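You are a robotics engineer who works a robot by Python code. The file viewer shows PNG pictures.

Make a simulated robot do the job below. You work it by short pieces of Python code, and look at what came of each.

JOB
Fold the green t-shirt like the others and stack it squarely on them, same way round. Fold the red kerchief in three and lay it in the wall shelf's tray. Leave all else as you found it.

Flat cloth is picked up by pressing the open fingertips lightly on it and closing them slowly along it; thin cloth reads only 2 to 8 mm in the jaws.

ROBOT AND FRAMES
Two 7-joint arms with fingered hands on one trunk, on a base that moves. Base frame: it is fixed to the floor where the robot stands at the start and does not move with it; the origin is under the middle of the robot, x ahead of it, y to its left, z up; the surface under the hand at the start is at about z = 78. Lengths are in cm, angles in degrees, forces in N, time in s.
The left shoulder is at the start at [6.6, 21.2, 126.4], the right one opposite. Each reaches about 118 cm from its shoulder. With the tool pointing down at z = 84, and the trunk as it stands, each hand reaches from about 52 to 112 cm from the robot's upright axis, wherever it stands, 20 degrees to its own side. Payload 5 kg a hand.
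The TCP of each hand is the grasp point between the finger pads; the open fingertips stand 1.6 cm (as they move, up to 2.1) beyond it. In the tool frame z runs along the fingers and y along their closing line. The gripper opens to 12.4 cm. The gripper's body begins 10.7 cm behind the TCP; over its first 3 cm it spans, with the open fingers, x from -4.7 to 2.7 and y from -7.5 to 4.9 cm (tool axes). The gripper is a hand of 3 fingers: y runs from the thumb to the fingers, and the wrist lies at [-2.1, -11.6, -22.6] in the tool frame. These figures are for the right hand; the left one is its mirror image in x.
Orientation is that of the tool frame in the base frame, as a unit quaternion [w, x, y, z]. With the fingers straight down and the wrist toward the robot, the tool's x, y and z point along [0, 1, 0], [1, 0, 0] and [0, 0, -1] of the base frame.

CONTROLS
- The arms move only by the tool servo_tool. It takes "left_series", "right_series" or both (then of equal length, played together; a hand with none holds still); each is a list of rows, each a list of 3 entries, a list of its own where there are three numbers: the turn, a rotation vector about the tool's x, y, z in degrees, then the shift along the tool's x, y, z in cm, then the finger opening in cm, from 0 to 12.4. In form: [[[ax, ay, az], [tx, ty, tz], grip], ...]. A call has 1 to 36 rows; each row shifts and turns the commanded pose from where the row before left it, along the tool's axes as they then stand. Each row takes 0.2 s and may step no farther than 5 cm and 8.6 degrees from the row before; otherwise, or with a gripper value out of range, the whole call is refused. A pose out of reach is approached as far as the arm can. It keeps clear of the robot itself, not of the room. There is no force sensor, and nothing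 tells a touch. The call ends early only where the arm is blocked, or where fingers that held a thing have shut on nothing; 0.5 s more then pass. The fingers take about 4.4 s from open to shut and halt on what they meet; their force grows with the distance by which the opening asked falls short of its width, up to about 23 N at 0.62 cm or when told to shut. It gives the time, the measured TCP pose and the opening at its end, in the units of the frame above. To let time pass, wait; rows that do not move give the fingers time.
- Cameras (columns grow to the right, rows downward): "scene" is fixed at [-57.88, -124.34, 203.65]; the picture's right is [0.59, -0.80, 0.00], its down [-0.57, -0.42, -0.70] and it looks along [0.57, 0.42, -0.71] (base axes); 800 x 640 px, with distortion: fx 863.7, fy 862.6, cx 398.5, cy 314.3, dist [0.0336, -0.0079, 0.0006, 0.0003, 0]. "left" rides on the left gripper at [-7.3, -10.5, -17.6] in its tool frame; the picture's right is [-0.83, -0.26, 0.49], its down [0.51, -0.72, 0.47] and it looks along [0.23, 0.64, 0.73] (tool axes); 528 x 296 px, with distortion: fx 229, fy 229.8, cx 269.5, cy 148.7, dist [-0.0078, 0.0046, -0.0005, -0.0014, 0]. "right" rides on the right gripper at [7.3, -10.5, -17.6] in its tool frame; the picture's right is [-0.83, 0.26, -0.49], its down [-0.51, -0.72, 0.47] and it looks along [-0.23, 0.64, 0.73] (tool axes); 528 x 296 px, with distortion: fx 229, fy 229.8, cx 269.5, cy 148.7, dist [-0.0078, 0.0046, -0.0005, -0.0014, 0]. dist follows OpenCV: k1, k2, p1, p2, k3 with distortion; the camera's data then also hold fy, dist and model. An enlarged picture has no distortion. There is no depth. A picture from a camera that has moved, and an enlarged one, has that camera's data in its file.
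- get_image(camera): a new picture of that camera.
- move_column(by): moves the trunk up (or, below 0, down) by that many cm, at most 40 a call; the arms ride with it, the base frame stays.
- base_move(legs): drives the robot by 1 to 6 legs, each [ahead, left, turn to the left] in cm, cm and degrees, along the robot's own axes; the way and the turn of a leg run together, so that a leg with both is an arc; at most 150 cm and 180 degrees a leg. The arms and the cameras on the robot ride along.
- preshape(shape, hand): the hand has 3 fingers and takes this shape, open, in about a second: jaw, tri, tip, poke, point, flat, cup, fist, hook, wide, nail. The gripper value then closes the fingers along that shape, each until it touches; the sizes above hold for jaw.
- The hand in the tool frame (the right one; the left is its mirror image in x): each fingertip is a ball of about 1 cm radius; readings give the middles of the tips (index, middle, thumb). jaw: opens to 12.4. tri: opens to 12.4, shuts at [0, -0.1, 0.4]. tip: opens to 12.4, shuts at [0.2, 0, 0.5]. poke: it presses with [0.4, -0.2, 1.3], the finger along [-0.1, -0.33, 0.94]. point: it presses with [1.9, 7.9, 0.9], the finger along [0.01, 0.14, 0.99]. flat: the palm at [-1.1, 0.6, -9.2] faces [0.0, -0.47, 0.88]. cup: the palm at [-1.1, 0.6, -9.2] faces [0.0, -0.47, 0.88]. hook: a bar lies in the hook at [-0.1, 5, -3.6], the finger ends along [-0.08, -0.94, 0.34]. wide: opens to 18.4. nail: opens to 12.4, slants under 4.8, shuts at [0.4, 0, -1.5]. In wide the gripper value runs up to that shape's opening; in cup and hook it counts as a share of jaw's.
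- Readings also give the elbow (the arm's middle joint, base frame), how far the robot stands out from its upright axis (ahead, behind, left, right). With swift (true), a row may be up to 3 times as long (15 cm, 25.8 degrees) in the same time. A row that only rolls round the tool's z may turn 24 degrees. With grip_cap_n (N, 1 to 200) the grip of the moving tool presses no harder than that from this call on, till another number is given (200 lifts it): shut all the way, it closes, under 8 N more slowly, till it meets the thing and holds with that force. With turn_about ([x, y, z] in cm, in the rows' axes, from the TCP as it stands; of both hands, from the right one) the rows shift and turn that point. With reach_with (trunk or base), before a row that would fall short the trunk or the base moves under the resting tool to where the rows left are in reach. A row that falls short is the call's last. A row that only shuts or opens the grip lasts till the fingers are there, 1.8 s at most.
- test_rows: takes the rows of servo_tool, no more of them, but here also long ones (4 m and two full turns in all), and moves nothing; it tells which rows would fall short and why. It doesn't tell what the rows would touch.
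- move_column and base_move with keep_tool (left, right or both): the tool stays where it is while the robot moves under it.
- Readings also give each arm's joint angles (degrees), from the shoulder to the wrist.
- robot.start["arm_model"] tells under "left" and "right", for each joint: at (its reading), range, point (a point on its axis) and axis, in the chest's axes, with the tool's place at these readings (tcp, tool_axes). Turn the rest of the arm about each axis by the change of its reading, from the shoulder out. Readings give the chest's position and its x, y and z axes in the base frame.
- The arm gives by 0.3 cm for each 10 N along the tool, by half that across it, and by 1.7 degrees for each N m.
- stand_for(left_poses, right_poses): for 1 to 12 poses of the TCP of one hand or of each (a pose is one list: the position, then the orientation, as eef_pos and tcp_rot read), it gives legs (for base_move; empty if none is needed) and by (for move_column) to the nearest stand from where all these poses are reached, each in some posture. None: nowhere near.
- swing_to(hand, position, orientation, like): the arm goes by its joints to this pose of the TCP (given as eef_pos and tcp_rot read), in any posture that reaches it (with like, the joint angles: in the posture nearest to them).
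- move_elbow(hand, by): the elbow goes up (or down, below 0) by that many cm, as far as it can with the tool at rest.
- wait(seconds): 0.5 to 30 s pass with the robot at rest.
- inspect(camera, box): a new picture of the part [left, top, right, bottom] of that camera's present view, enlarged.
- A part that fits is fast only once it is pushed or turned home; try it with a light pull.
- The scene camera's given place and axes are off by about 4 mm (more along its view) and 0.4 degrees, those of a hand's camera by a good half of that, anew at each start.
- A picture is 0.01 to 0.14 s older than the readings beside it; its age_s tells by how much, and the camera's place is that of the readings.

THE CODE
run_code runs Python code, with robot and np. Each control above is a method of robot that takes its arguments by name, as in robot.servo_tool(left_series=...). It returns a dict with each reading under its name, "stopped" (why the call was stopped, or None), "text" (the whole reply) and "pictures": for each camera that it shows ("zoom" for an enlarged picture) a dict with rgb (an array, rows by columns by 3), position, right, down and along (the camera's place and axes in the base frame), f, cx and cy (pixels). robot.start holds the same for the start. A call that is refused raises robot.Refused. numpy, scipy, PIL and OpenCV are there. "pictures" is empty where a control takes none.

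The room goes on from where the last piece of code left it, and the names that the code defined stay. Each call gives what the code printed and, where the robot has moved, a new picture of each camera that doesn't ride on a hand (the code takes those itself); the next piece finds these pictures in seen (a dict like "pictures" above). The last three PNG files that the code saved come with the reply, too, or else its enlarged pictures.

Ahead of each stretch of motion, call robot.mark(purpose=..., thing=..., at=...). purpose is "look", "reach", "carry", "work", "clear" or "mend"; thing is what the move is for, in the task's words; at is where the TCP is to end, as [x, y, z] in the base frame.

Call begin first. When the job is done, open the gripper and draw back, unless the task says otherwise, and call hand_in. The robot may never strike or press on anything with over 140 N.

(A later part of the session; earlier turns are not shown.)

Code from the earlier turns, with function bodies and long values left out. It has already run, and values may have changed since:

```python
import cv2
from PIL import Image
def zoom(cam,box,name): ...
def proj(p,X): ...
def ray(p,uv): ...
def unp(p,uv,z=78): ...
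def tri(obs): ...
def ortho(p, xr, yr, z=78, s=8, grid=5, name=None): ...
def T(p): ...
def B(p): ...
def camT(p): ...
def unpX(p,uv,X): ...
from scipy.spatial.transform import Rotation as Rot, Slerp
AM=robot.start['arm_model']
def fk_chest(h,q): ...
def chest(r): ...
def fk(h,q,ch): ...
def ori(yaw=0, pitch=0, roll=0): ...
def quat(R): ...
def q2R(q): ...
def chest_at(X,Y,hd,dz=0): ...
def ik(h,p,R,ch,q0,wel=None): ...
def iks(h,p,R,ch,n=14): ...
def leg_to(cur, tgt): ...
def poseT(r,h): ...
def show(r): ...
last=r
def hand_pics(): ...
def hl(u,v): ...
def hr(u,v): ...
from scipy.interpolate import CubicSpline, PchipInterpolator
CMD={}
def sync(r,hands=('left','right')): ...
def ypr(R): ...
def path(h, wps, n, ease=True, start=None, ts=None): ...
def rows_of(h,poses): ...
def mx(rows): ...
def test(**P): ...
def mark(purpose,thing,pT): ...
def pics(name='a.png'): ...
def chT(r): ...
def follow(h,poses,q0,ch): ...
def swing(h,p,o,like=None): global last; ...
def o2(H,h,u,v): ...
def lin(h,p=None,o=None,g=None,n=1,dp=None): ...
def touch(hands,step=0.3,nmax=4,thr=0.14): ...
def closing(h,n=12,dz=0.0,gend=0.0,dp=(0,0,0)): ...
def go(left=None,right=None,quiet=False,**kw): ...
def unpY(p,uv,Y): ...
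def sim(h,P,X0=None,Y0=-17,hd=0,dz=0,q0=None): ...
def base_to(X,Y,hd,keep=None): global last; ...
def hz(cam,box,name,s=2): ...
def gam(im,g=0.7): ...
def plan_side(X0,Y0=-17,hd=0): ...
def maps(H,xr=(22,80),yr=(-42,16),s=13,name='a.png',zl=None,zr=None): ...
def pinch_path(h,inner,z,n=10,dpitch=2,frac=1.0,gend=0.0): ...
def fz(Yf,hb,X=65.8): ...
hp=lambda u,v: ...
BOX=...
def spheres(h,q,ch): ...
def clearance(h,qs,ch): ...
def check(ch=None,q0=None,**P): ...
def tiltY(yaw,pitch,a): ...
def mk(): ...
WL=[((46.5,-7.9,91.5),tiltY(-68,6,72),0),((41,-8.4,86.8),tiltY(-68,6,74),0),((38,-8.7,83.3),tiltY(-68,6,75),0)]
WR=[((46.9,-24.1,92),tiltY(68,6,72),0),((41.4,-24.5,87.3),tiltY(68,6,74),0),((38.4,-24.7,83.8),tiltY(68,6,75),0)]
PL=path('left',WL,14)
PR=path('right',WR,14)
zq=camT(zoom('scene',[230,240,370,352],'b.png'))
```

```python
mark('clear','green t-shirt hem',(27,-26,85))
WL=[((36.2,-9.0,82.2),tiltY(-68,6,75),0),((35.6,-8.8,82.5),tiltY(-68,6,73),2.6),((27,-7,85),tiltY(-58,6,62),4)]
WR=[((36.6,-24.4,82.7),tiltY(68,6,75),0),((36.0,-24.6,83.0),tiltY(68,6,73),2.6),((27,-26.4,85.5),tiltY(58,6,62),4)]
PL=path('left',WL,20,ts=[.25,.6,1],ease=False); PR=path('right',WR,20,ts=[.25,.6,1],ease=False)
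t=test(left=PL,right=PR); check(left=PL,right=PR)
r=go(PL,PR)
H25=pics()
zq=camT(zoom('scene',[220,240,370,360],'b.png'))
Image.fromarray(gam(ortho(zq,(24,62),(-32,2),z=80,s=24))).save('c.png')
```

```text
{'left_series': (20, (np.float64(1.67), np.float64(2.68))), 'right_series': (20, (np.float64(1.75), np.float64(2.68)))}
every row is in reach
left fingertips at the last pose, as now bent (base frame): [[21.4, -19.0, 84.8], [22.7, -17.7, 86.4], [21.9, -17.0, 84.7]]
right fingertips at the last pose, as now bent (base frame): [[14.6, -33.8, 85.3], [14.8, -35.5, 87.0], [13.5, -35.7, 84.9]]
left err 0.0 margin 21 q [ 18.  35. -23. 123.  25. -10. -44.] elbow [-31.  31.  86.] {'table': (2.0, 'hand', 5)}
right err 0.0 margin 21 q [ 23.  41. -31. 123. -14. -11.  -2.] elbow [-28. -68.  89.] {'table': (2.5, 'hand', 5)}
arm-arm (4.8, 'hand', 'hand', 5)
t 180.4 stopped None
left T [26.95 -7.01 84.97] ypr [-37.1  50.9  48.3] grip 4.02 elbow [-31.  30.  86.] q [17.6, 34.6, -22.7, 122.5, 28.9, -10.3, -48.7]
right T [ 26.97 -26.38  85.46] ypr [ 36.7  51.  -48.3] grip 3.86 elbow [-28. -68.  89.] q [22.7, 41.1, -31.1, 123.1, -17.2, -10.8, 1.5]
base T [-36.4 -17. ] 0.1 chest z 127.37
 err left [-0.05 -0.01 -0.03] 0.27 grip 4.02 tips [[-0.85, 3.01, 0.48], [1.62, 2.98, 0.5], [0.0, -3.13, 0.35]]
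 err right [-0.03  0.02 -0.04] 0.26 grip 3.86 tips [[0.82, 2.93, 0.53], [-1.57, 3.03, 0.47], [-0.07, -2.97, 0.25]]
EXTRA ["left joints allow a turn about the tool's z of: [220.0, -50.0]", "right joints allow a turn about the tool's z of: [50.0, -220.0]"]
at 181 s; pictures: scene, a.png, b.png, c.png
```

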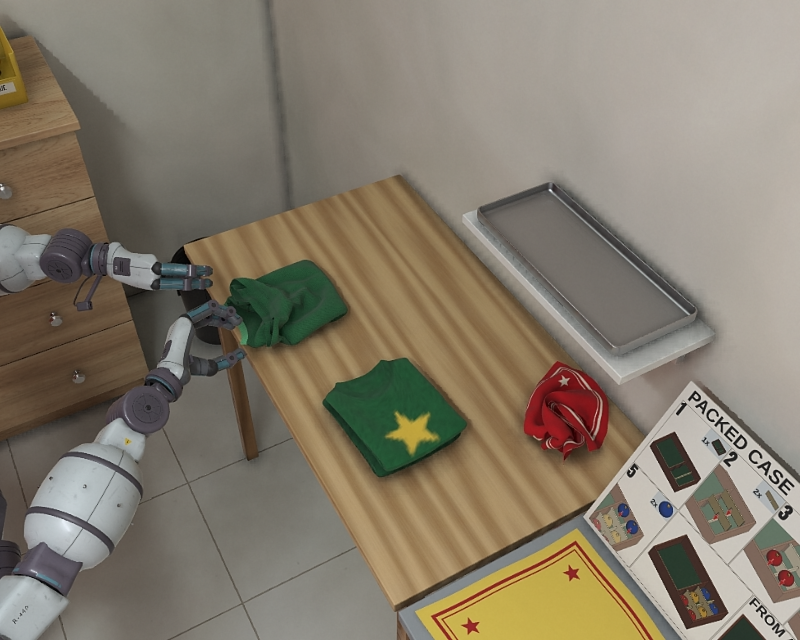

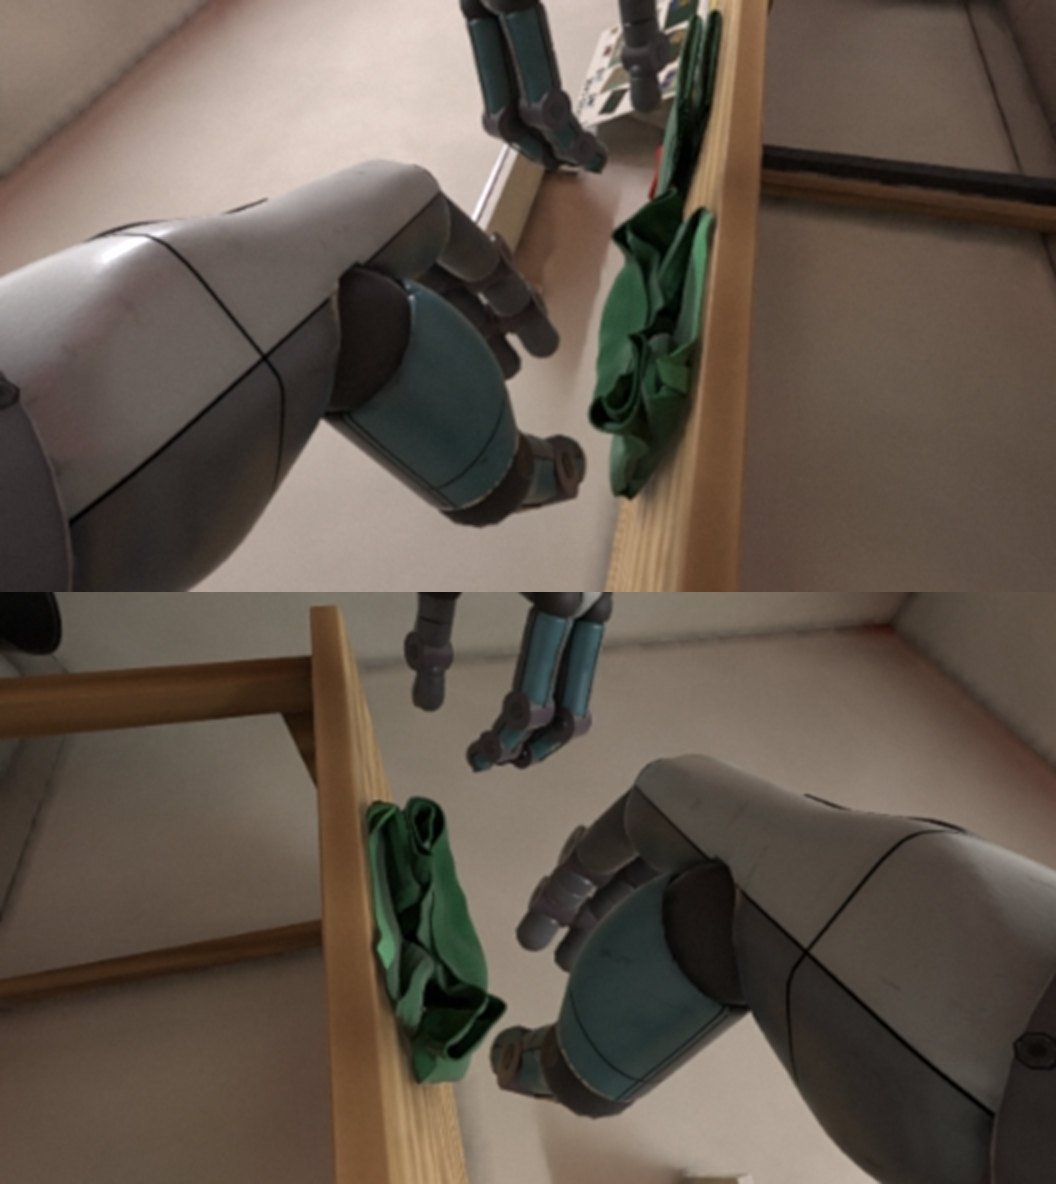

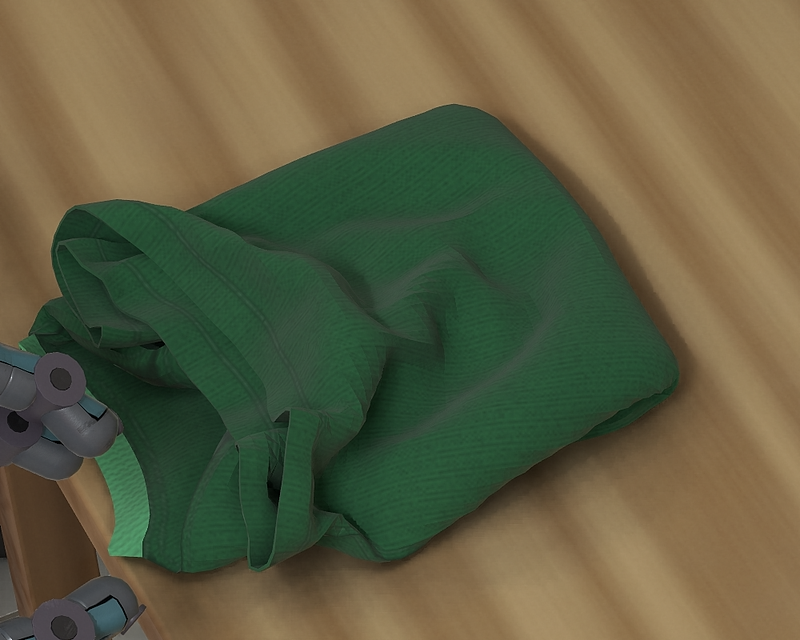

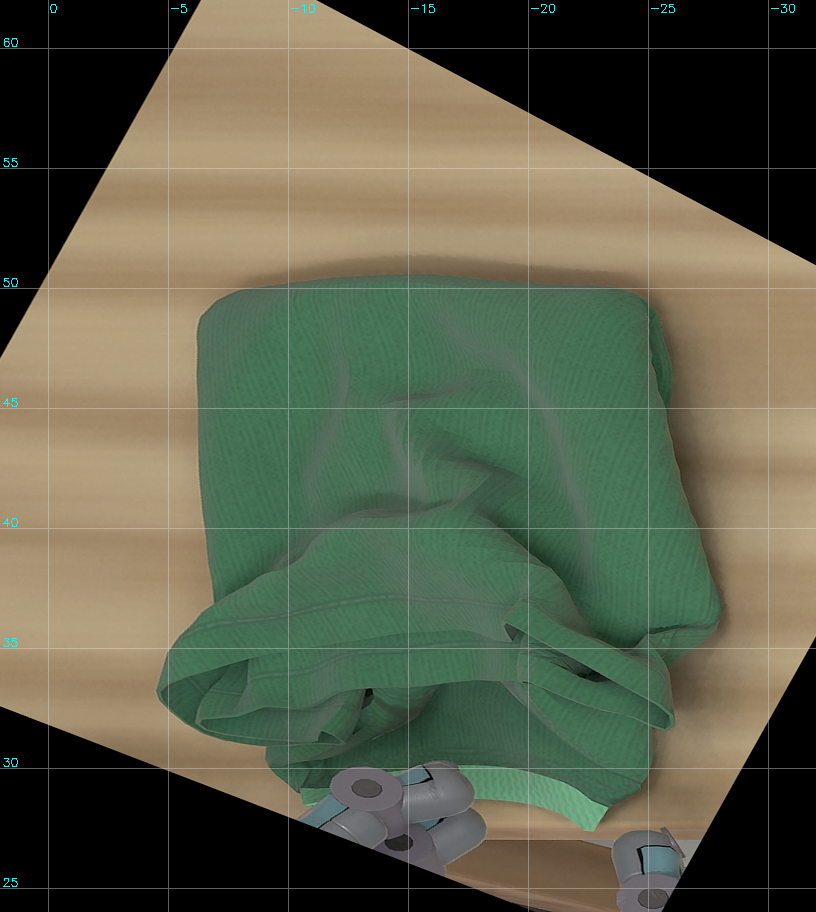

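```python
show(last)
zq=camT(zoom('scene',[220,240,370,360],'b.png'))
print('collar R',tri([(zq,(108,556)),o2(H25,'right',388,962)]))
print('hem R top',tri([(zq,(290,410)),o2(H25,'right',503,1000),o2(H25,'left',613,236)]))
print('hem R out',tri([(zq,(257,571)),o2(H25,'right',458,1060),o2(H25,'left',671,190)]))
print('hem L',tri([(zq,(62,215)),o2(H25,'right',420,798),o2(H25,'left',598,428)]))
for n,uv,z in [('collarR',(108,556),78.4),('collarL',(20,343),78.6),('shR',(170,572),78.4),('shL',(42,303),79.3),('foldL',(460,105),80),('foldR',(678,375),79.8),('bulgeR',(400,561),79)]:
    print(n,unp(zq,uv,z).round(1))
hz('left',[250,70,400,270],'a.png'); hz('right',[150,80,290,260],'c.png');
```

```text
t 180.4 stopped None
left T [26.95 -7.01 84.97] ypr [-37.1  50.9  48.3] grip 4.02 elbow [-31.  30.  86.] q [17.6, 34.6, -22.7, 122.5, 28.9, -10.3, -48.7]
right T [ 26.97 -26.38  85.46] ypr [ 36.7  51.  -48.3] grip 3.86 elbow [-28. -68.  89.] q [22.7, 41.1, -31.1, 123.1, -17.2, -10.8, 1.5]
base T [-36.4 -17. ] 0.1 chest z 127.37
collar R (array([ 27.56, -22.66,  79.07]), array([0.62, 0.62]))
hem R top (array([ 34.94, -23.63,  84.17]), array([0.48, 0.43, 0.3 ]))
hem R out (array([ 31.99, -26.94,  80.63]), array([0.51, 0.66, 0.6 ]))
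hem L (array([32.4 , -7.78, 81.93]), array([0.8 , 0.81, 0.01]))
collarR [ 27.7 -21.2  78.4]
collarL [28.9 -9.3 78.6]
shR [ 29.4 -23.1  78.4]
shL [30.2 -8.3 79.3]
foldL [49.  -6.5 80. ]
foldR [ 49.8 -24.4  79.8]
bulgeR [ 36.8 -27.3  79. ]
at 181 s; pictures: b.png, a.png, c.png
```

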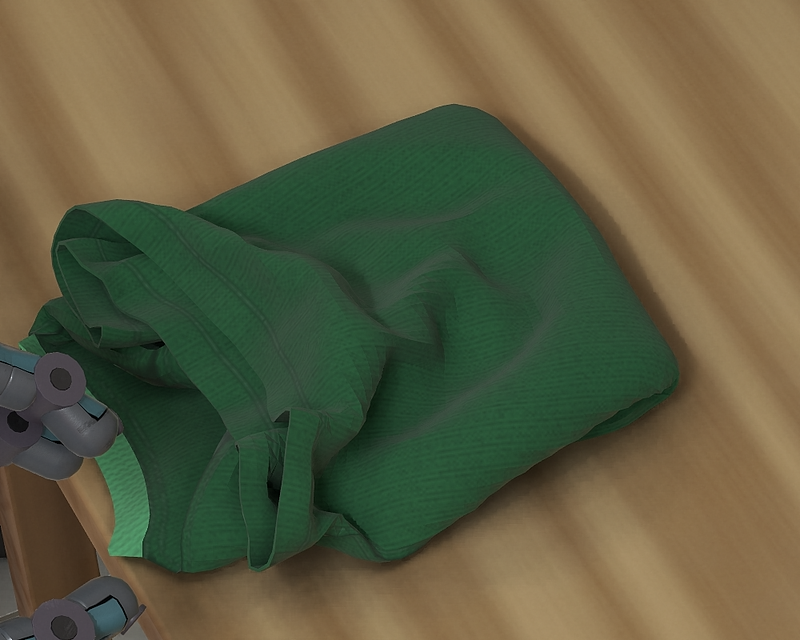

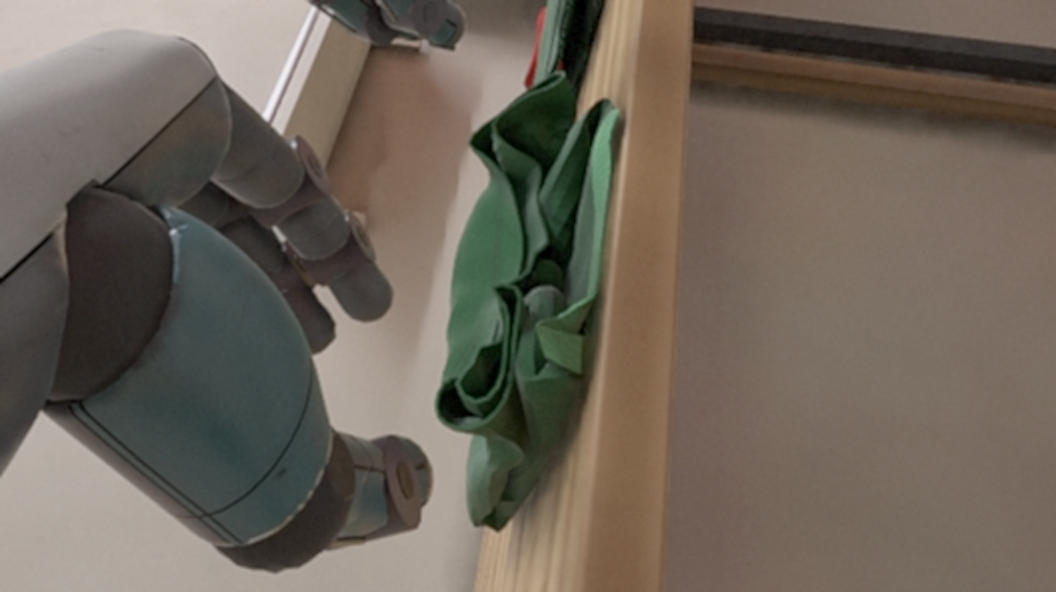

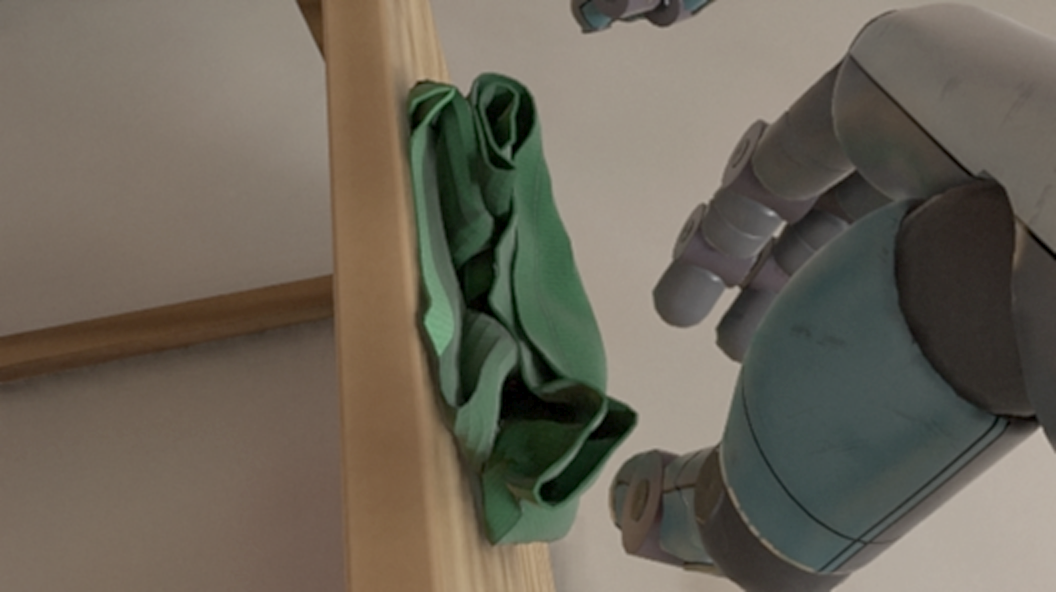

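```python
def Rz(a): return Rot.from_euler('z',a,degrees=True).as_matrix()
def Ry(a): return Rot.from_euler('y',a,degrees=True).as_matrix()
SPL=18; HALF=5.9
def pair(c,psi,phi,g=0,half=None,spl=None):
    half=HALF if half is None else half; spl=SPL if spl is None else spl
    out={}
    for h,s in (('left',1),('right',-1)):
        R=Rz(psi)@Ry(-(phi-60))@Rz(-s*spl)@ori(0,60)
        out[h]=dict(p=np.array(c,float)+Rz(psi)@np.array([0,s*half,0])+np.array([0,0,-0.3*s]),R=R,g=g)
    return out
def pair_path(W,n,ts=None,ease=True):
    V=np.array([list(w[0])+[w[1],w[2]] for w in W],float)
    if ts is None:
        d=np.maximum(np.linalg.norm(np.diff(V[:,:3],axis=0),axis=1),0.45*np.abs(np.diff(V[:,3:],axis=0)).max(1))+1e-3; s=np.r_[0,np.cumsum(d)]/d.sum()
    else: s=np.r_[0,ts]
    t=np.arange(1,n+1)/n
    if ease: t=0.45*t+0.55*(0.5-0.5*np.cos(np.pi*t))
    P=[pair(v[:3],v[3],v[4]) for v in PchipInterpolator(s,V)(t)]
    return [p['left'] for p in P],[p['right'] for p in P]
def ik_soft(h,P,ch,q):
    # IK with a null-space pull away from joint limits
    rg=np.array(AM[h]['range']); mid=rg.mean(1); hw=(rg[:,1]-rg[:,0])/2
    for k in range(4):
        q,e=ik(h,P['p'],P['R'],ch,q)
        Pp,Rr,pts,axs=fk_chest(h,q); J=np.vstack([np.cross(axs,Pp-pts).T,30*axs.T])
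        nvec=np.linalg.svd(J)[2][-1]; x=(q-mid)/hw
        gr=np.sum(x**7/hw*nvec)*100
        q=np.clip(q-nvec*np.clip(gr*8,-3,3),rg[:,0],rg[:,1])
    return ik(h,P['p'],P['R'],ch,q)
def evalstand(X0,Y0,hd,W,n=16,verbose=False):
    ch=chest_at(X0,Y0,hd)
    c0=np.array([X0,Y0,0])+Rz(hd)@np.array([76,0,106])
    PL,PR=pair_path([(c0,hd,0)]+W,n,ease=False); res={}; Q={}
    for h,P,q in (('left',PL,[70,30,-40,110,10,-90,40]),('right',PR,[70,35,-50,110,10,-90,45])):
        rg=np.array(AM[h]['range']); q=np.array(q,float); qs=[];es=[]
        for p in P:
            q,e=ik_soft(h,p,ch,q); qs.append(q); es.append(e)
        Q[h]=qs; cl=clearance(h,qs,ch)
        res[h]=(round(max(es),1),round(min(np.minimum(q-rg[:,0],rg[:,1]-q).min() for q in qs)),{k:v[:2] for k,v in cl.items() if v[1]!='hand'})
    aa=min(np.linalg.norm(a[1]-b[1])-a[2]-b[2] for i in range(n) for a in spheres('left',Q['left'][i],ch) for b in spheres('right',Q['right'][i],ch) if not(a[0] in('hand','cam') and b[0] in('hand','cam')))
    print((X0,Y0,hd),res,'aa',round(aa,1))
    if verbose:
        for h in Q:
            for q in Q[h][::3]+[Q[h][-1]]: print(h,q.round(),fk(h,q,ch)[2][3].round())
W=[((46.3,-64,108),95,-15),((45.4,-56,97),95,-32),((44.6,-47.5,86),95,-48),((44,-40,86),95,-48)]
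for st_ in [(-25,-55,0),(-22,-70,15),(-20,-80,25),(-15,-90,35),(-10,-100,45),(-20,-90,45),(-8,-108,55),(-12,-100,60),(-3,-112,70)]:
    evalstand(*st_,W)
```

```text
(-25, -55, 0) {'left': (np.float64(3.6), 0, {}), 'right': (np.float64(0.0), 3, {'shelf': (-1.5, 'wrist'), 'tray': (-1.0, 'wrist'), 'br1': (3.3, 'wrist')})} aa -3.5
(-22, -70, 15) {'left': (np.float64(0.0), 0, {}), 'right': (np.float64(0.1), 3, {'shelf': (-1.8, 'wrist'), 'tray': (-1.1, 'wrist'), 'poster': (4.2, 'ball'), 'br1': (2.6, 'wrist')})} aa -0.5
(-20, -80, 25) {'left': (np.float64(0.0), 1, {}), 'right': (np.float64(1.5), 0, {'shelf': (-2.1, 'wrist'), 'tray': (-1.1, 'wrist'), 'poster': (2.3, 'ball'), 'br1': (2.5, 'wrist')})} aa 0.5
(-15, -90, 35) {'left': (np.float64(0.0), 1, {}), 'right': (np.float64(1.8), 0, {'shelf': (-2.1, 'wrist'), 'tray': (-1.4, 'wrist'), 'poster': (0.2, 'ball'), 'br1': (2.7, 'wrist')})} aa 2.8
(-10, -100, 45) {'left': (np.float64(0.0), 1, {}), 'right': (np.float64(3.2), 3, {'shelf': (-2.1, 'wrist'), 'tray': (-1.4, 'wrist'), 'poster': (-5.4, 'elbow'), 'br1': (2.7, 'wrist')})} aa 4.6
(-20, -90, 45) {'left': (np.float64(0.0), 2, {}), 'right': (np.float64(1.2), 0, {'shelf': (-2.1, 'wrist'), 'tray': (-1.2, 'wrist'), 'poster': (2.0, 'ball'), 'br1': (2.5, 'wrist')})} aa 1.7
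(-8, -108, 55) {'left': (np.float64(0.0), 2, {}), 'right': (np.float64(4.7), 16, {'shelf': (-2.0, 'wrist'), 'tray': (-1.4, 'wrist'), 'poster': (-8.0, 'elbow'), 'br1': (2.6, 'wrist')})} aa 6.5
(-12, -100, 60) {'left': (np.float64(0.0), 2, {}), 'right': (np.float64(0.0), 14, {'shelf': (-2.1, 'wrist'), 'tray': (-1.3, 'wrist'), 'poster': (-5.4, 'elbow'), 'br1': (2.4, 'wrist')})} aa 6.9
(-3, -112, 70) {'left': (np.float64(0.0), 2, {}), 'right': (np.float64(1.3), 0, {'shelf': (-2.5, 'ball'), 'tray': (-2.8, 'ball'), 'poster': (-8.0, 'elbow'), 'br1': (2.6, 'wrist'), 'br2': (3.9, 'ball')})} aa 6.4
at 181 s; pictures: none, as the robot has not moved
```

```python
print(BOX)
s=robot.get_image(camera='scene')
from PIL import Image
Image.fromarray(s['pictures']['scene']['rgb']).save('s.png')
H=pics()
```

```text
{'shelf': ((65, -83.5, 108.4), (84, -41, 110)), 'tray': ((66, -80.5, 110), (83.5, -42.5, 112.8)), 'wall': ((83.3, -200, 0), (100, 100, 250)), 'table': ((28, -83.3, 74), (83, 13, 78)), 'stack': ((34.5, -65, 78), (54, -42, 83.5)), 'poster': ((58, -130, 76), (84, -84, 112)), 'table2': ((27, -180, 72), (83, -84, 78)), 'dresser': ((-60, 46, 0), (17, 100, 93)), 'ybox': ((-40, 48, 93), (8, 90, 112)), 'br1': ((69, -48, 106), (84, -45.5, 108.4)), 'br2': ((69, -79, 106), (84, -76.5, 108.4))}
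at 181 s; pictures: s.png, a.png
```

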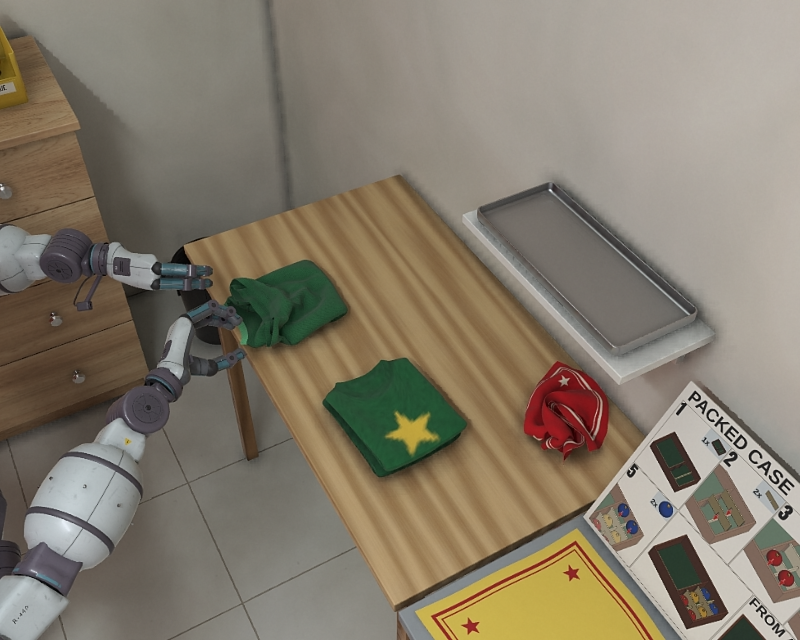

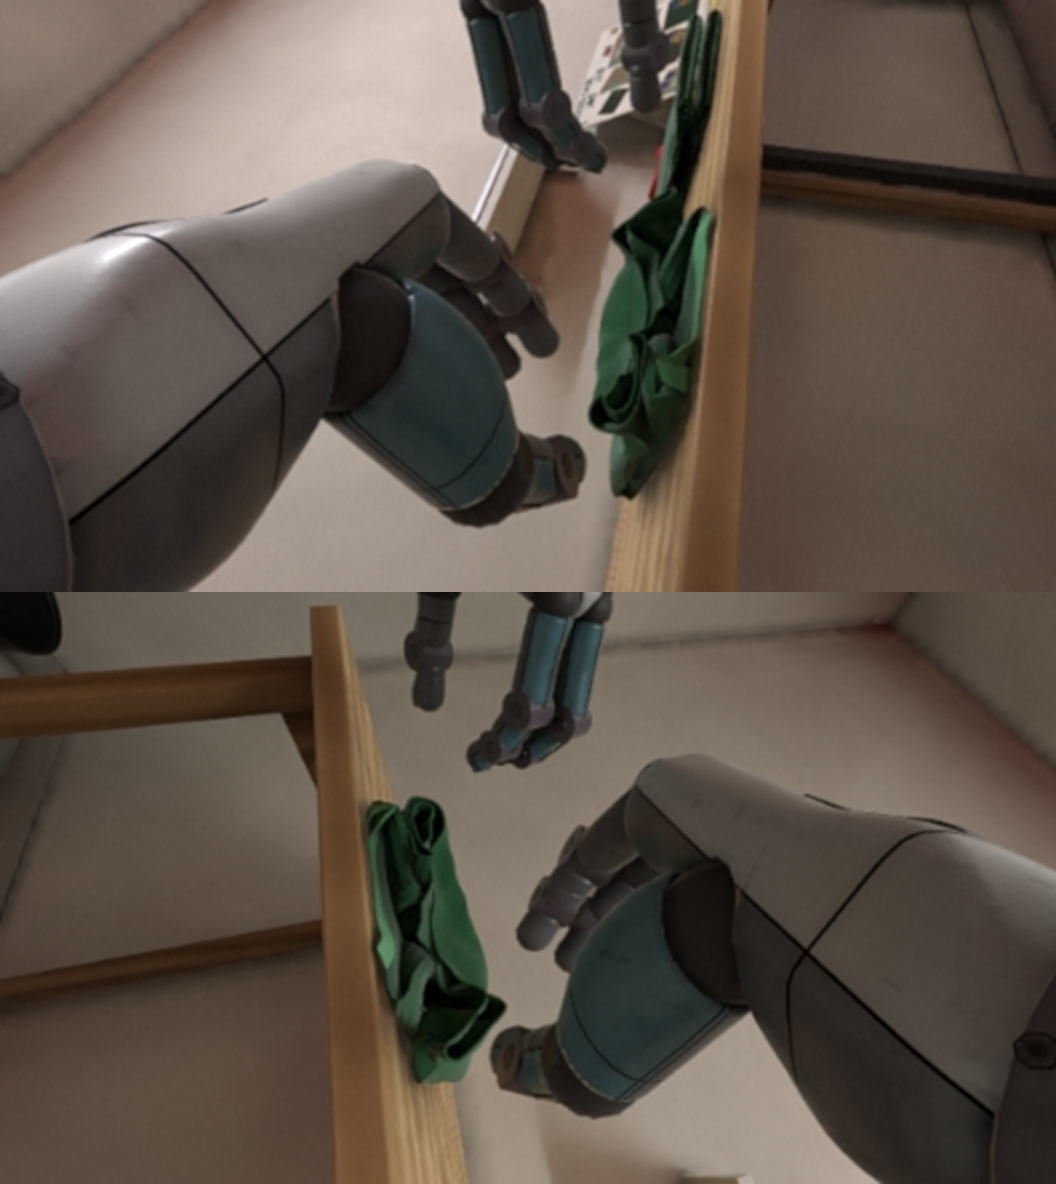

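```python
print(AM['right']['range'], AM['left']['range'])
print(last['text'])
z1=camT(zoom('scene',[200,230,380,374],'z1.png'))
z2=camT(zoom('scene',[305,345,485,489],'z2.png'))
```

```text
[[-66.0, 170.0], [-23.0, 147.0], [-147.0, 147.0], [2.0, 144.0], [-164.0, 164.0], [-115.0, 115.0], [-172.0, 172.0]] [[-66.0, 170.0], [-23.0, 147.0], [-147.0, 147.0], [2.0, 144.0], [-164.0, 164.0], [-115.0, 115.0], [-172.0, 172.0]]
time: 180.4
left_eef_pos: [21.68, -17.48, 84.97]
left_tcp_rot: [0.289, 0.842, 0.033, 0.455]
left_gripper_width: 4.02
left_shape: jaw
left_fingertips: [[-0.85, 3.01, 0.48], [1.62, 2.98, 0.5], [0.0, -3.13, 0.35]]
left_joint angles: [17.6, 34.6, -22.7, 122.5, 28.9, -10.3, -48.7]
left_elbow: [-16.09, 40.39, 86.3]
right_eef_pos: [13.73, -35.14, 85.46]
right_tcp_rot: [0.534, 0.379, 0.752, 0.074]
right_gripper_width: 3.86
right_shape: jaw
right_fingertips: [[0.82, 2.93, 0.53], [-1.57, 3.03, 0.47], [-0.07, -2.97, 0.25]]
right_joint angles: [22.7, 41.1, -31.1, 123.1, -17.2, -10.8, 1.5]
right_elbow: [-53.51, -50.81, 89.23]
left joints allow a turn about the tool's z of: [220.0, -50.0]
right joints allow a turn about the tool's z of: [50.0, -220.0]
trunk travel left (down, up): [-45.7, 10.6]
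robot x, y, heading: [-40.22, -0.53, -24.2]
stands out: [66.0, 26.0, 56.0, 60.0]
chest position: [-35.49, -2.68, 127.37]
chest axes: [[0.8265, -0.3733, -0.4214], [0.4117, 0.9113, 0.0], [0.3841, -0.1735, 0.9069]]
at 181 s; pictures: z1.png, z2.png
```

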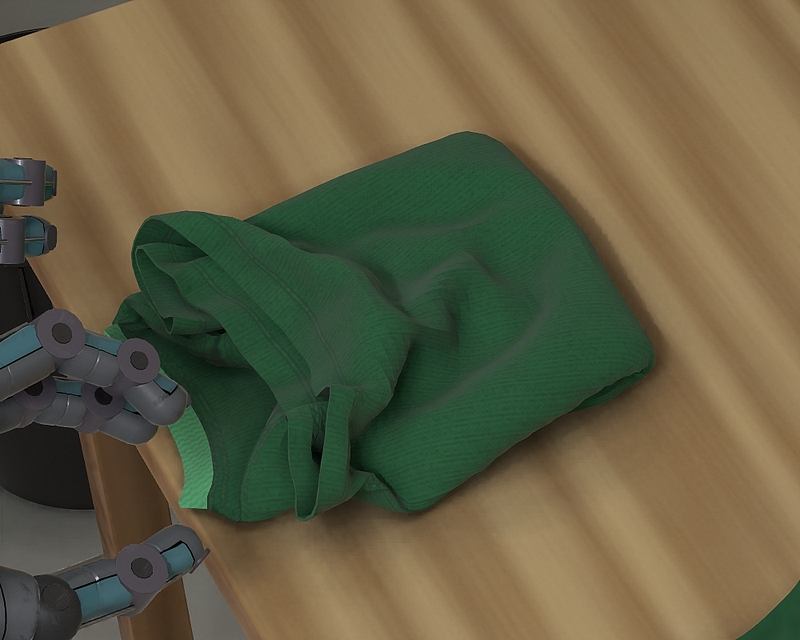

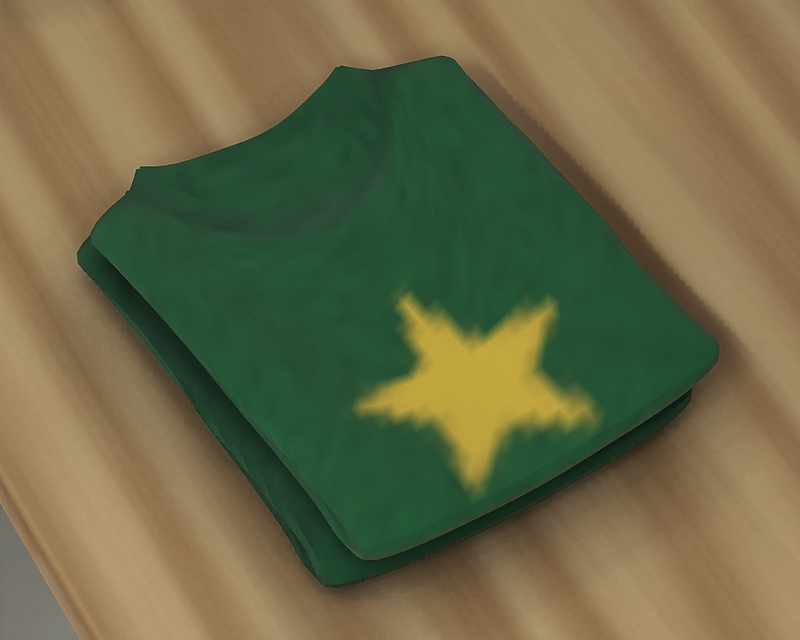

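```python
def pair2(v,g=0,half=5.9):
    # v: x,y,z,psi,phi,dyl,rl,dyr,rr
    c=np.array(v[:3],float); psi,phi,dyl,rl,dyr,rr=v[3:9]; out={}
    for h,s,dy,r in (('left',1,dyl,rl),('right',-1,dyr,rr)):
        out[h]=dict(p=c+Rz(psi)@np.array([0,s*half,0])+np.array([0,0,-0.3*s]),R=ori(psi+dy,phi,r),g=g)
    return out
def pair2_path(W,n,ts=None,ease=True,half=5.9,g=0):
    V=np.array(W,float)
    if ts is None:
        d=np.maximum(np.linalg.norm(np.diff(V[:,:3],axis=0),axis=1),0.45*np.abs(np.diff(V[:,3:],axis=0)).max(1))+1e-3; s=np.r_[0,np.cumsum(d)]/d.sum()
    else: s=np.r_[0,ts]
    t=np.arange(1,n+1)/n
    if ease: t=0.45*t+0.55*(0.5-0.5*np.cos(np.pi*t))
    P=[pair2(v,g,half) for v in PchipInterpolator(s,V)(t)]
    return [p['left'] for p in P],[p['right'] for p in P]
def ev2(X0,Y0,hd,W,n=14,verbose=False,dz=0):
    ch=chest_at(X0,Y0,hd,dz)
    c0=np.array([X0,Y0,0])+Rz(hd)@np.array([70,0,108])
    PL,PR=pair2_path([list(c0)+[hd,10,-9,-16,9,16]]+W,n,ease=False); res={}; Q={}
    for h,P,q in (('left',PL,[60,30,-30,110,10,-70,20]),('right',PR,[60,35,-30,110,10,-70,20])):
        rg=np.array(AM[h]['range']); q=np.array(q,float); qs=[];es=[]
        for p in P:
            q,e=ik_soft(h,p,ch,q); qs.append(q); es.append(e)
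        Q[h]=qs; cl=clearance(h,qs,ch)
        M=np.array([np.minimum(q-rg[:,0],rg[:,1]-q) for q in qs]).min(0)
        res[h]=(round(float(max(es)),1),round(M.min()),int(M.argmin())+1,{k:v[:2] for k,v in cl.items() if v[1]!='hand'})
    aa=min((round(float(np.linalg.norm(a[1]-b[1])-a[2]-b[2]),1),a[0],b[0],i) for i in range(n) for a in spheres('left',Q['left'][i],ch) for b in spheres('right',Q['right'][i],ch) if not(a[0] in('hand',) and b[0] in('hand',)))
    print((X0,Y0,hd,dz),res,'aa',aa)
    if verbose:
        for h in Q:
            for q in Q[h][::3]+[Q[h][-1]]: print(h,q.round(),fk(h,q,ch)[2][3].round())
import time
t0=time.time()
for (dyl,rl,dyr,rr) in [(-20,-42,-15,-8)]:
  W=[[46,-65,108,95,0,dyl-10,rl,dyr-10,rr],[45.3,-56,98,95,-20,dyl,rl,dyr,rr],[44.6,-46,86,95,-35,dyl,rl,dyr,rr]]
  for S in [(-30,-55,0),(-22,-55,0),(-30,-70,0),(-22,-70,0),(-30,-70,20),(-22,-70,20),(-28,-85,20),(-20,-85,20),(-25,-85,35),(-18,-95,45),(-25,-100,30)]:
    ev2(*S,W)
print(time.time()-t0)
```

```text
(-30, -55, 0, 0) {'left': (0.0, 3, 6, {}), 'right': (0.0, 24, 6, {})} aa (1.3, 'cam', 'ball', 7)
(-22, -55, 0, 0) {'left': (0.0, 1, 6, {}), 'right': (0.0, 23, 6, {})} aa (3.6, 'cam', 'cam', 4)
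(-30, -70, 0, 0) {'left': (0.0, 3, 6, {}), 'right': (0.0, 7, 2, {})} aa (3.6, 'cam', 'ball', 13)
(-22, -70, 0, 0) {'left': (0.0, 1, 6, {}), 'right': (0.0, 15, 2, {})} aa (3.6, 'cam', 'cam', 4)
(-30, -70, 20, 0) {'left': (0.0, 7, 6, {}), 'right': (0.0, 23, 6, {})} aa (3.6, 'cam', 'cam', 4)
(-22, -70, 20, 0) {'left': (0.0, 2, 6, {}), 'right': (0.0, 20, 6, {})} aa (3.6, 'cam', 'cam', 4)
(-28, -85, 20, 0) {'left': (0.0, 9, 6, {}), 'right': (0.0, 16, 2, {})} aa (3.6, 'cam', 'cam', 4)
(-20, -85, 20, 0) {'left': (0.0, 3, 6, {}), 'right': (0.0, 20, 6, {})} aa (3.6, 'cam', 'cam', 4)
(-25, -85, 35, 0) {'left': (0.0, 11, 6, {}), 'right': (0.0, 21, 6, {})} aa (3.6, 'cam', 'cam', 3)
(-18, -95, 45, 0) {'left': (0.0, 13, 6, {}), 'right': (0.0, 19, 6, {'poster': (3.8, 'ball')})} aa (3.6, 'cam', 'cam', 3)
(-25, -100, 30, 0) {'left': (0.0, 16, 6, {}), 'right': (2.3, 0, 4, {})} aa (2.8, 'cam', 'cam', 13)
2.1268675327301025
at 181 s; pictures: none, as the robot has not moved
```

```python
for (dyl,rl,dyr,rr,ph0) in [(-10,-42,-10,-8,20),(-5,-38,-5,-4,20),(-10,-50,-5,-14,20)]:
  print(dyl,rl,dyr,rr,ph0)
  W=[[46,-65,107,95,ph0,dyl-15,rl+8,dyr-15,rr+8],[45.3,-56,98,95,-12,dyl-5,rl,dyr-5,rr],[44.6,-46,86,95,-38,dyl,rl,dyr,rr]]
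  for S in [(-30,-62,0),(-30,-70,15),(-34,-70,15),(-28,-80,25),(-32,-80,25),(-25,-88,35)]:
    ev2(*S,W)
ev2(-30,-75,20,W,verbose=True)
```

```text
-10 -42 -10 -8 20
(-30, -62, 0, 0) {'left': (0.0, 2, 6, {}), 'right': (0.0, 17, 2, {})} aa (-0.5, 'cam', 'ball', 7)
(-30, -70, 15, 0) {'left': (0.0, 2, 6, {}), 'right': (0.0, 23, 6, {})} aa (1.0, 'cam', 'cam', 5)
(-34, -70, 15, 0) {'left': (0.0, 3, 6, {}), 'right': (0.0, 24, 2, {})} aa (0.8, 'cam', 'ball', 7)
(-28, -80, 25, 0) {'left': (0.0, 4, 6, {}), 'right': (0.0, 22, 4, {})} aa (1.0, 'cam', 'cam', 5)
(-32, -80, 25, 0) {'left': (0.0, 6, 6, {}), 'right': (0.0, 24, 4, {})} aa (1.0, 'cam', 'cam', 5)
(-25, -88, 35, 0) {'left': (0.0, 7, 6, {}), 'right': (0.0, 21, 4, {})} aa (1.0, 'cam', 'cam', 5)
-5 -38 -5 -4 20
(-30, -62, 0, 0) {'left': (0.0, 0, 6, {}), 'right': (0.0, 16, 2, {})} aa (-1.4, 'cam', 'ball', 7)
(-30, -70, 15, 0) {'left': (0.0, 1, 6, {}), 'right': (0.0, 23, 6, {})} aa (0.5, 'cam', 'cam', 6)
(-34, -70, 15, 0) {'left': (0.0, 1, 6, {}), 'right': (0.0, 23, 2, {})} aa (-0.1, 'cam', 'ball', 7)
(-28, -80, 25, 0) {'left': (0.0, 2, 6, {}), 'right': (0.0, 22, 6, {})} aa (0.6, 'cam', 'cam', 5)
(-32, -80, 25, 0) {'left': (0.0, 2, 6, {}), 'right': (0.0, 24, 4, {})} aa (0.6, 'cam', 'cam', 5)
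(-25, -88, 35, 0) {'left': (0.0, 3, 6, {}), 'right': (0.0, 21, 4, {})} aa (0.5, 'cam', 'cam', 5)
-10 -50 -5 -14 20
(-30, -62, 0, 0) {'left': (0.0, 3, 6, {}), 'right': (0.0, 20, 2, {})} aa (0.0, 'cam', 'ball', 7)
(-30, -70, 15, 0) {'left': (0.0, 6, 6, {}), 'right': (0.0, 24, 4, {})} aa (2.4, 'cam', 'cam', 5)
(-34, -70, 15, 0) {'left': (0.0, 7, 6, {}), 'right': (0.0, 25, 4, {})} aa (1.6, 'cam', 'ball', 6)
(-28, -80, 25, 0) {'left': (0.0, 8, 6, {}), 'right': (0.0, 22, 4, {})} aa (2.4, 'cam', 'cam', 5)
(-32, -80, 25, 0) {'left': (0.0, 10, 2, {}), 'right': (0.0, 24, 4, {})} aa (2.4, 'cam', 'cam', 5)
(-25, -88, 35, 0) {'left': (0.0, 11, 6, {}), 'right': (0.0, 21, 4, {})} aa (2.4, 'cam', 'cam', 4)
(-30, -75, 20, 0) {'left': (0.0, 7, 6, {}), 'right': (0.0, 23, 4, {})} aa (2.4, 'cam', 'cam', 5)
left [  59.   12.  -26.  127.   12. -101.   48.] [ -6. -35.  89.]
left [  57.   -6.  -44.  120.  -35. -108.   74.] [ -3. -51.  88.]
left [  54.  -15.  -47.  109.  -54. -106.   90.] [ -3. -59.  88.]
left [ 44.  -5. -34. 120. -28. -93.  96.] [-11. -53.  83.]
left [ 39.   8. -19. 116.   9. -76.  91.] [-19. -43.  81.]
left [ 37.  12. -16. 111.  21. -70.  86.] [-21. -40.  81.]
right [ 64.  30. -21. 121.  42. -87.  31.] [  18. -104.   96.]
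right [ 66.  37. -19. 106.  65. -73.  -5.] [  20. -109.   99.]
right [ 69.  37. -22. 100.  74. -72. -25.] [  21. -109.  101.]
right [ 82.  30. -42.  93.  59. -83. -24.] [  26. -100.  105.]
right [ 91.  14. -62.  71.  49. -90. -23.] [ 27. -86. 109.]
right [ 92.   8. -67.  60.  47. -90. -23.] [ 26. -80. 109.]
at 181 s; pictures: none, as the robot has not moved
```

```python
Z0={'left':77.7,'right':78.35}; SP={'left':-25,'right':11}; YF={'left':-10.75,'right':-22.25}
def ft(h,Fx,Fz,Tx,Tz,Fy=None):
    # finger-ball centre (Fx,Fz over table) and thumb-ball centre -> waypoint
    s=SP[h]; hh=(Fx-Tx)/np.cos(np.radians(s)); dz=Fz-Tz
    phi=np.degrees(np.arctan2(dz,hh)); D=np.hypot(hh,dz); R=ori(s,phi)
    F=np.array([Fx,YF[h] if Fy is None else Fy,Z0[h]+Fz])
    p=F-R@np.array([0,D/2,0.45])
    return (p,(s,phi,0),max(0,D-2.1))
def tips(r,h):
    p,R=poseT(r,h)[:2]
    return np.array([p+R@np.array(t) for t in r[h+'_fingertips']])
print({h:tips(last,h).round(1).tolist() for h in CMD})
P={}
for h in CMD:
    P[h]=path(h,[ft(h,33.5,10.3,25.5,3.6),ft(h,37.2,8.3,26.3,1.6),ft(h,36.6,5.2,26.6,-1.0)],16)
    print(h,[ (w[0].round(1),np.round(w[1]),round(w[2],1)) for w in [ft(h,33.5,10.3,25.5,3.6),ft(h,37.2,8.3,26.3,1.6),ft(h,36.6,5.2,26.6,-1.0)]])
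P2={h:P[h]+path(h,[ft(h,34.6,1.9,27.3,-2.3),ft(h,31.5,1.8,27.4,-2.0),ft(h,29.0,1.7,27.6,-0.7)],12,start=P[h][-1]) for h in CMD}
Q=check(**P2)
test(**P2)
```

```text
{'left': [[27.5, -10.0, 85.7], [28.5, -8.7, 87.5], [26.8, -4.4, 83.2]], 'right': [[27.6, -23.4, 86.1], [28.5, -24.6, 88.0], [26.8, -28.9, 83.9]]}
left [(array([29.3, -8.8, 85. ]), array([-25.,  37.,   0.]), np.float64(9.0)), (array([31.6, -8.1, 83. ]), array([-25.,  29.,   0.]), np.float64(11.7)), (array([31.4, -8.3, 80.2]), array([-25.,  29.,   0.]), np.float64(10.6))]
right [(array([ 29.2, -23.1,  85.6]), array([11., 39.,  0.]), np.float64(8.5)), (array([ 31.5, -23.4,  83.7]), array([11., 31.,  0.]), np.float64(10.9)), (array([ 31.4, -23.3,  80.8]), array([11., 31.,  0.]), np.float64(9.8))]
left err 0.0 margin 20 q [ 14.  21. -20. 112.  48.   1. -32.] elbow [-34.  21.  82.] {'table': (2.5, 'hand', 17)}
right err 0.0 margin 18 q [  8.   0. -12. 113. -23.   0.  20.] elbow [-40. -38.  80.] {'table': (3.2, 'hand', 17)}
arm-arm (5.7, 'cam', 'cam', 19)
{'left_series': (28, (np.float64(1.83), np.float64(6.41))), 'right_series': (28, (np.float64(1.75), np.float64(7.08)))}
every row is in reach
left fingertips at the last pose, as now bent (base frame): [[21.9, -23.0, 80.7], [23.8, -21.4, 80.7], [20.3, -19.8, 75.7]]
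right fingertips at the last pose, as now bent (base frame): [[18.2, -31.5, 81.3], [17.7, -33.9, 81.4], [14.9, -31.7, 76.4]]
at 181 s; pictures: scene
```

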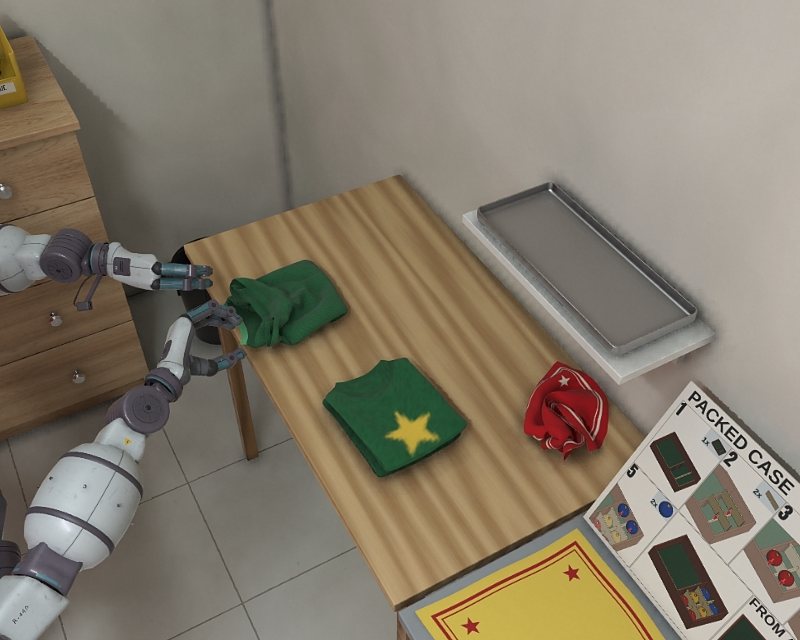

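```python
P={h:path(h,[ft(h,33.0,10.3,25.5,3.8),ft(h,37.2,8.3,26.2,1.6),ft(h,36.9,5.0,26.6,-1.0)],20,ts=[0.42,0.74,1]) for h in CMD}
mark('reach','green t-shirt',(P['left'][-1]['p']+P['right'][-1]['p'])/2)
r=go(**P)
print({h:tips(last,h).round(1).tolist() for h in CMD})
H=pics()
z1=camT(zoom('scene',[190,240,360,376],'z1.png'))
```

```text
t 184.8 stopped None
left T [31.49 -8.26 80.2 ] ypr [-25.1  27.7  -0.1] grip 10.78 elbow [-26.  14.  79.] q [24.3, 12.1, -10.6, 118.2, 23.2, -50.6, -10.1]
right T [ 31.47 -23.22  80.78] ypr [11.  30.1  0.1] grip 10.16 elbow [-26. -48.  80.] q [24.6, 13.4, -21.5, 120.0, -6.9, -49.7, 20.3]
base T [-36.4 -17. ] 0.1 chest z 127.34
 err left [-0.07 -0.    0.1 ] 0.2 grip 10.78 tips [[-0.8, 6.3, 0.5], [1.53, 6.33, 0.48], [0.01, -6.49, 0.29]]
 err right [-0.06  0.08  0.04] 0.36 grip 10.16 tips [[0.84, 5.99, 0.51], [-1.59, 6.0, 0.5], [-0.05, -6.04, 0.49]]
EXTRA ["left joints allow a turn about the tool's z of: [280.0, -90.0]", "right joints allow a turn about the tool's z of: [110.0, -300.0]"]
{'left': [[36.4, -11.4, 82.7], [37.4, -9.3, 82.7], [26.4, -5.9, 76.9]], 'right': [[36.7, -21.4, 83.3], [37.1, -23.7, 83.4], [26.6, -24.2, 77.3]]}
at 185 s; pictures: scene, a.png, z1.png
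```

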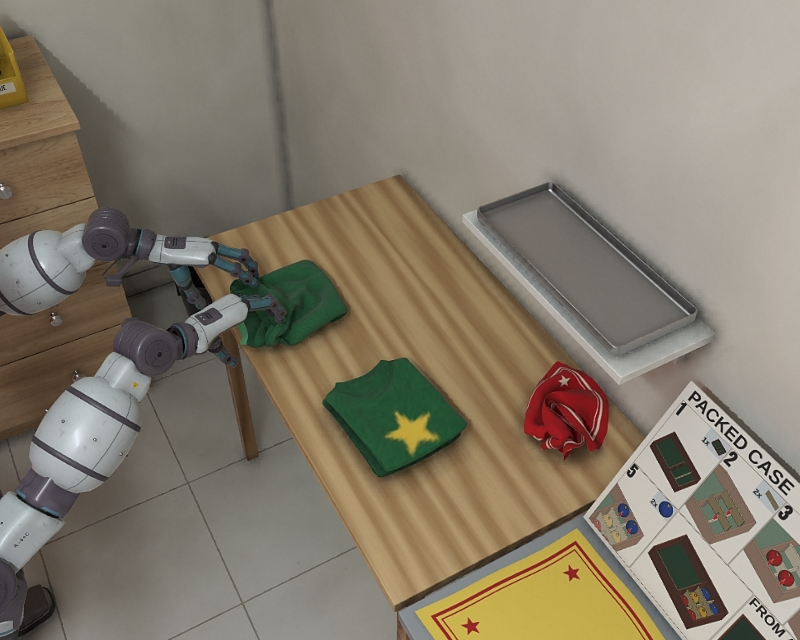

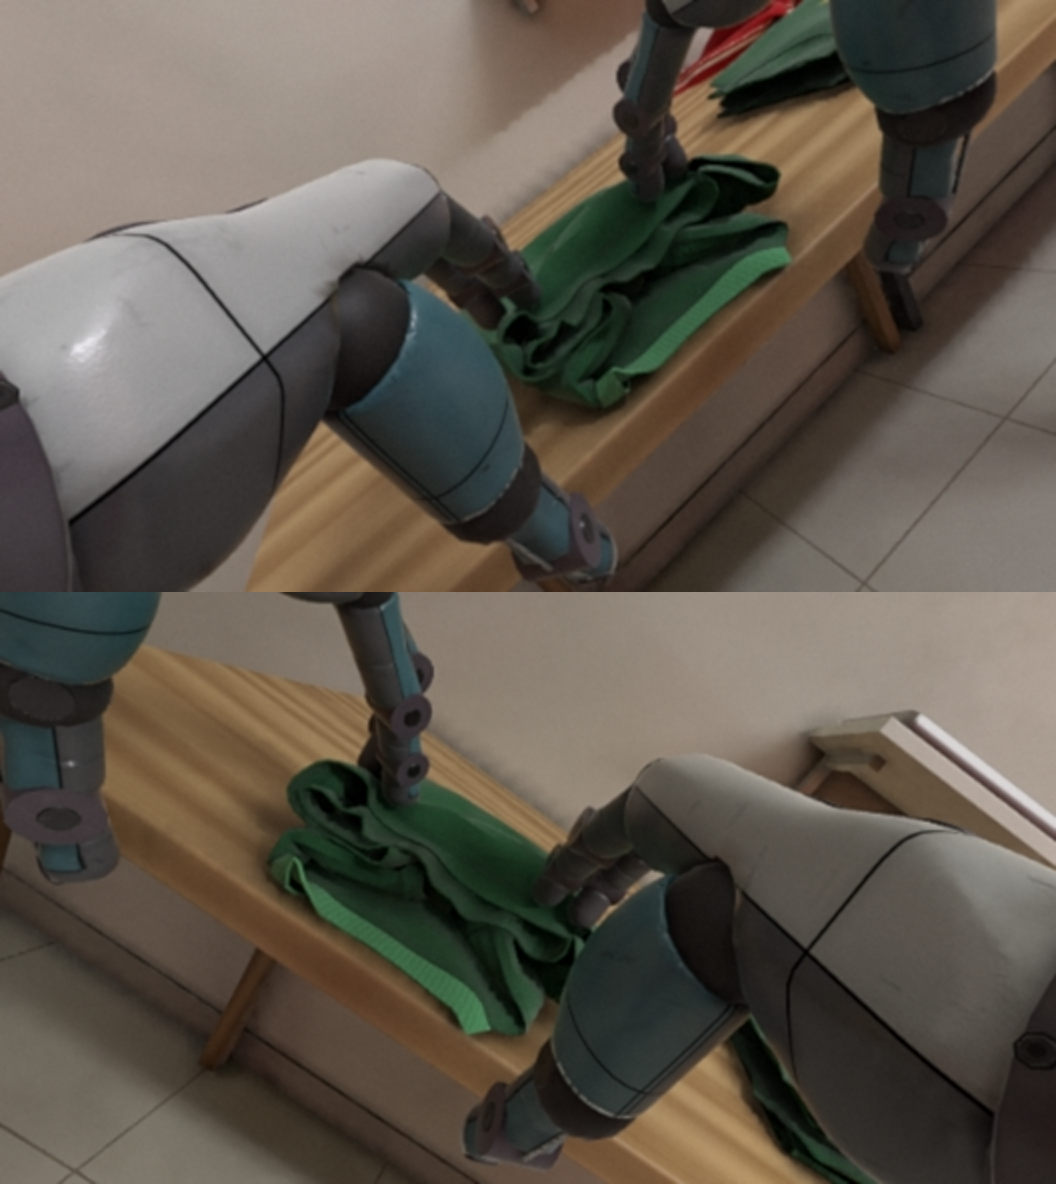

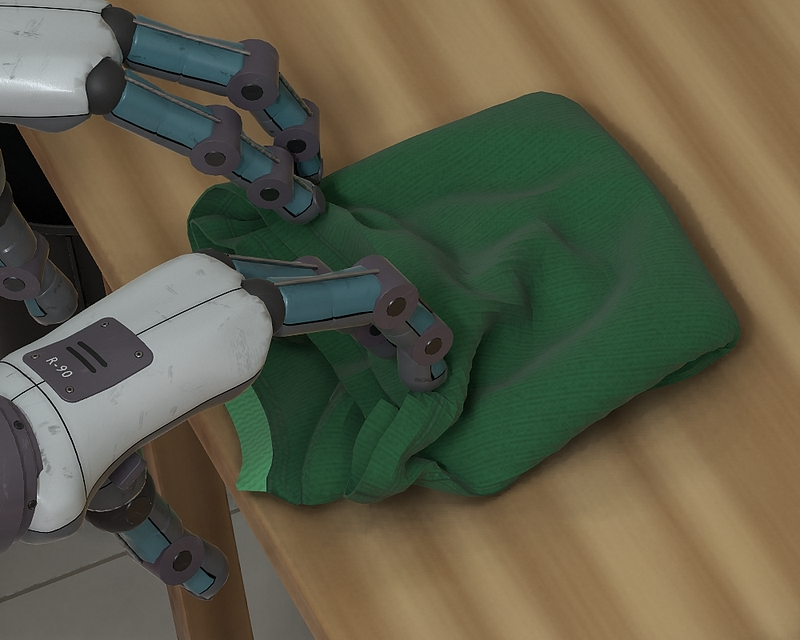

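```python
zl=hz('left',[230,55,430,215],'zl.png'); zr=hz('right',[115,65,315,235],'zr.png')
print(zl['rgb'].shape,zr['rgb'].shape, zl['position'],zr['position'])
# overlay table edge lines
ims=[]
for h in ['left','right']:
    im=cv2.resize(H[h]['rgb'],None,fx=2,fy=2,interpolation=cv2.INTER_CUBIC).copy(); im=gam(im).copy()
    for X_,z_,c in [(28.8,Z0[h],(255,0,0)),(28.8,Z0[h]-2.5,(0,0,255))]:
        for y in np.arange(-45,6,1.5):
            u=proj(H[h],np.array([X_,y,z_]))*2+.5
            cv2.circle(im,(int(u[0]),int(u[1])),1,c,-1)
    ims.append(im)
Image.fromarray(np.vstack(ims)).save('a.png')
```

```text
(296, 528, 3) (296, 528, 3) [12.52281506 -7.46835344 90.88      ] [ 12.49041255 -19.37673074  90.77      ]
at 185 s; pictures: zl.png, zr.png, a.png
```

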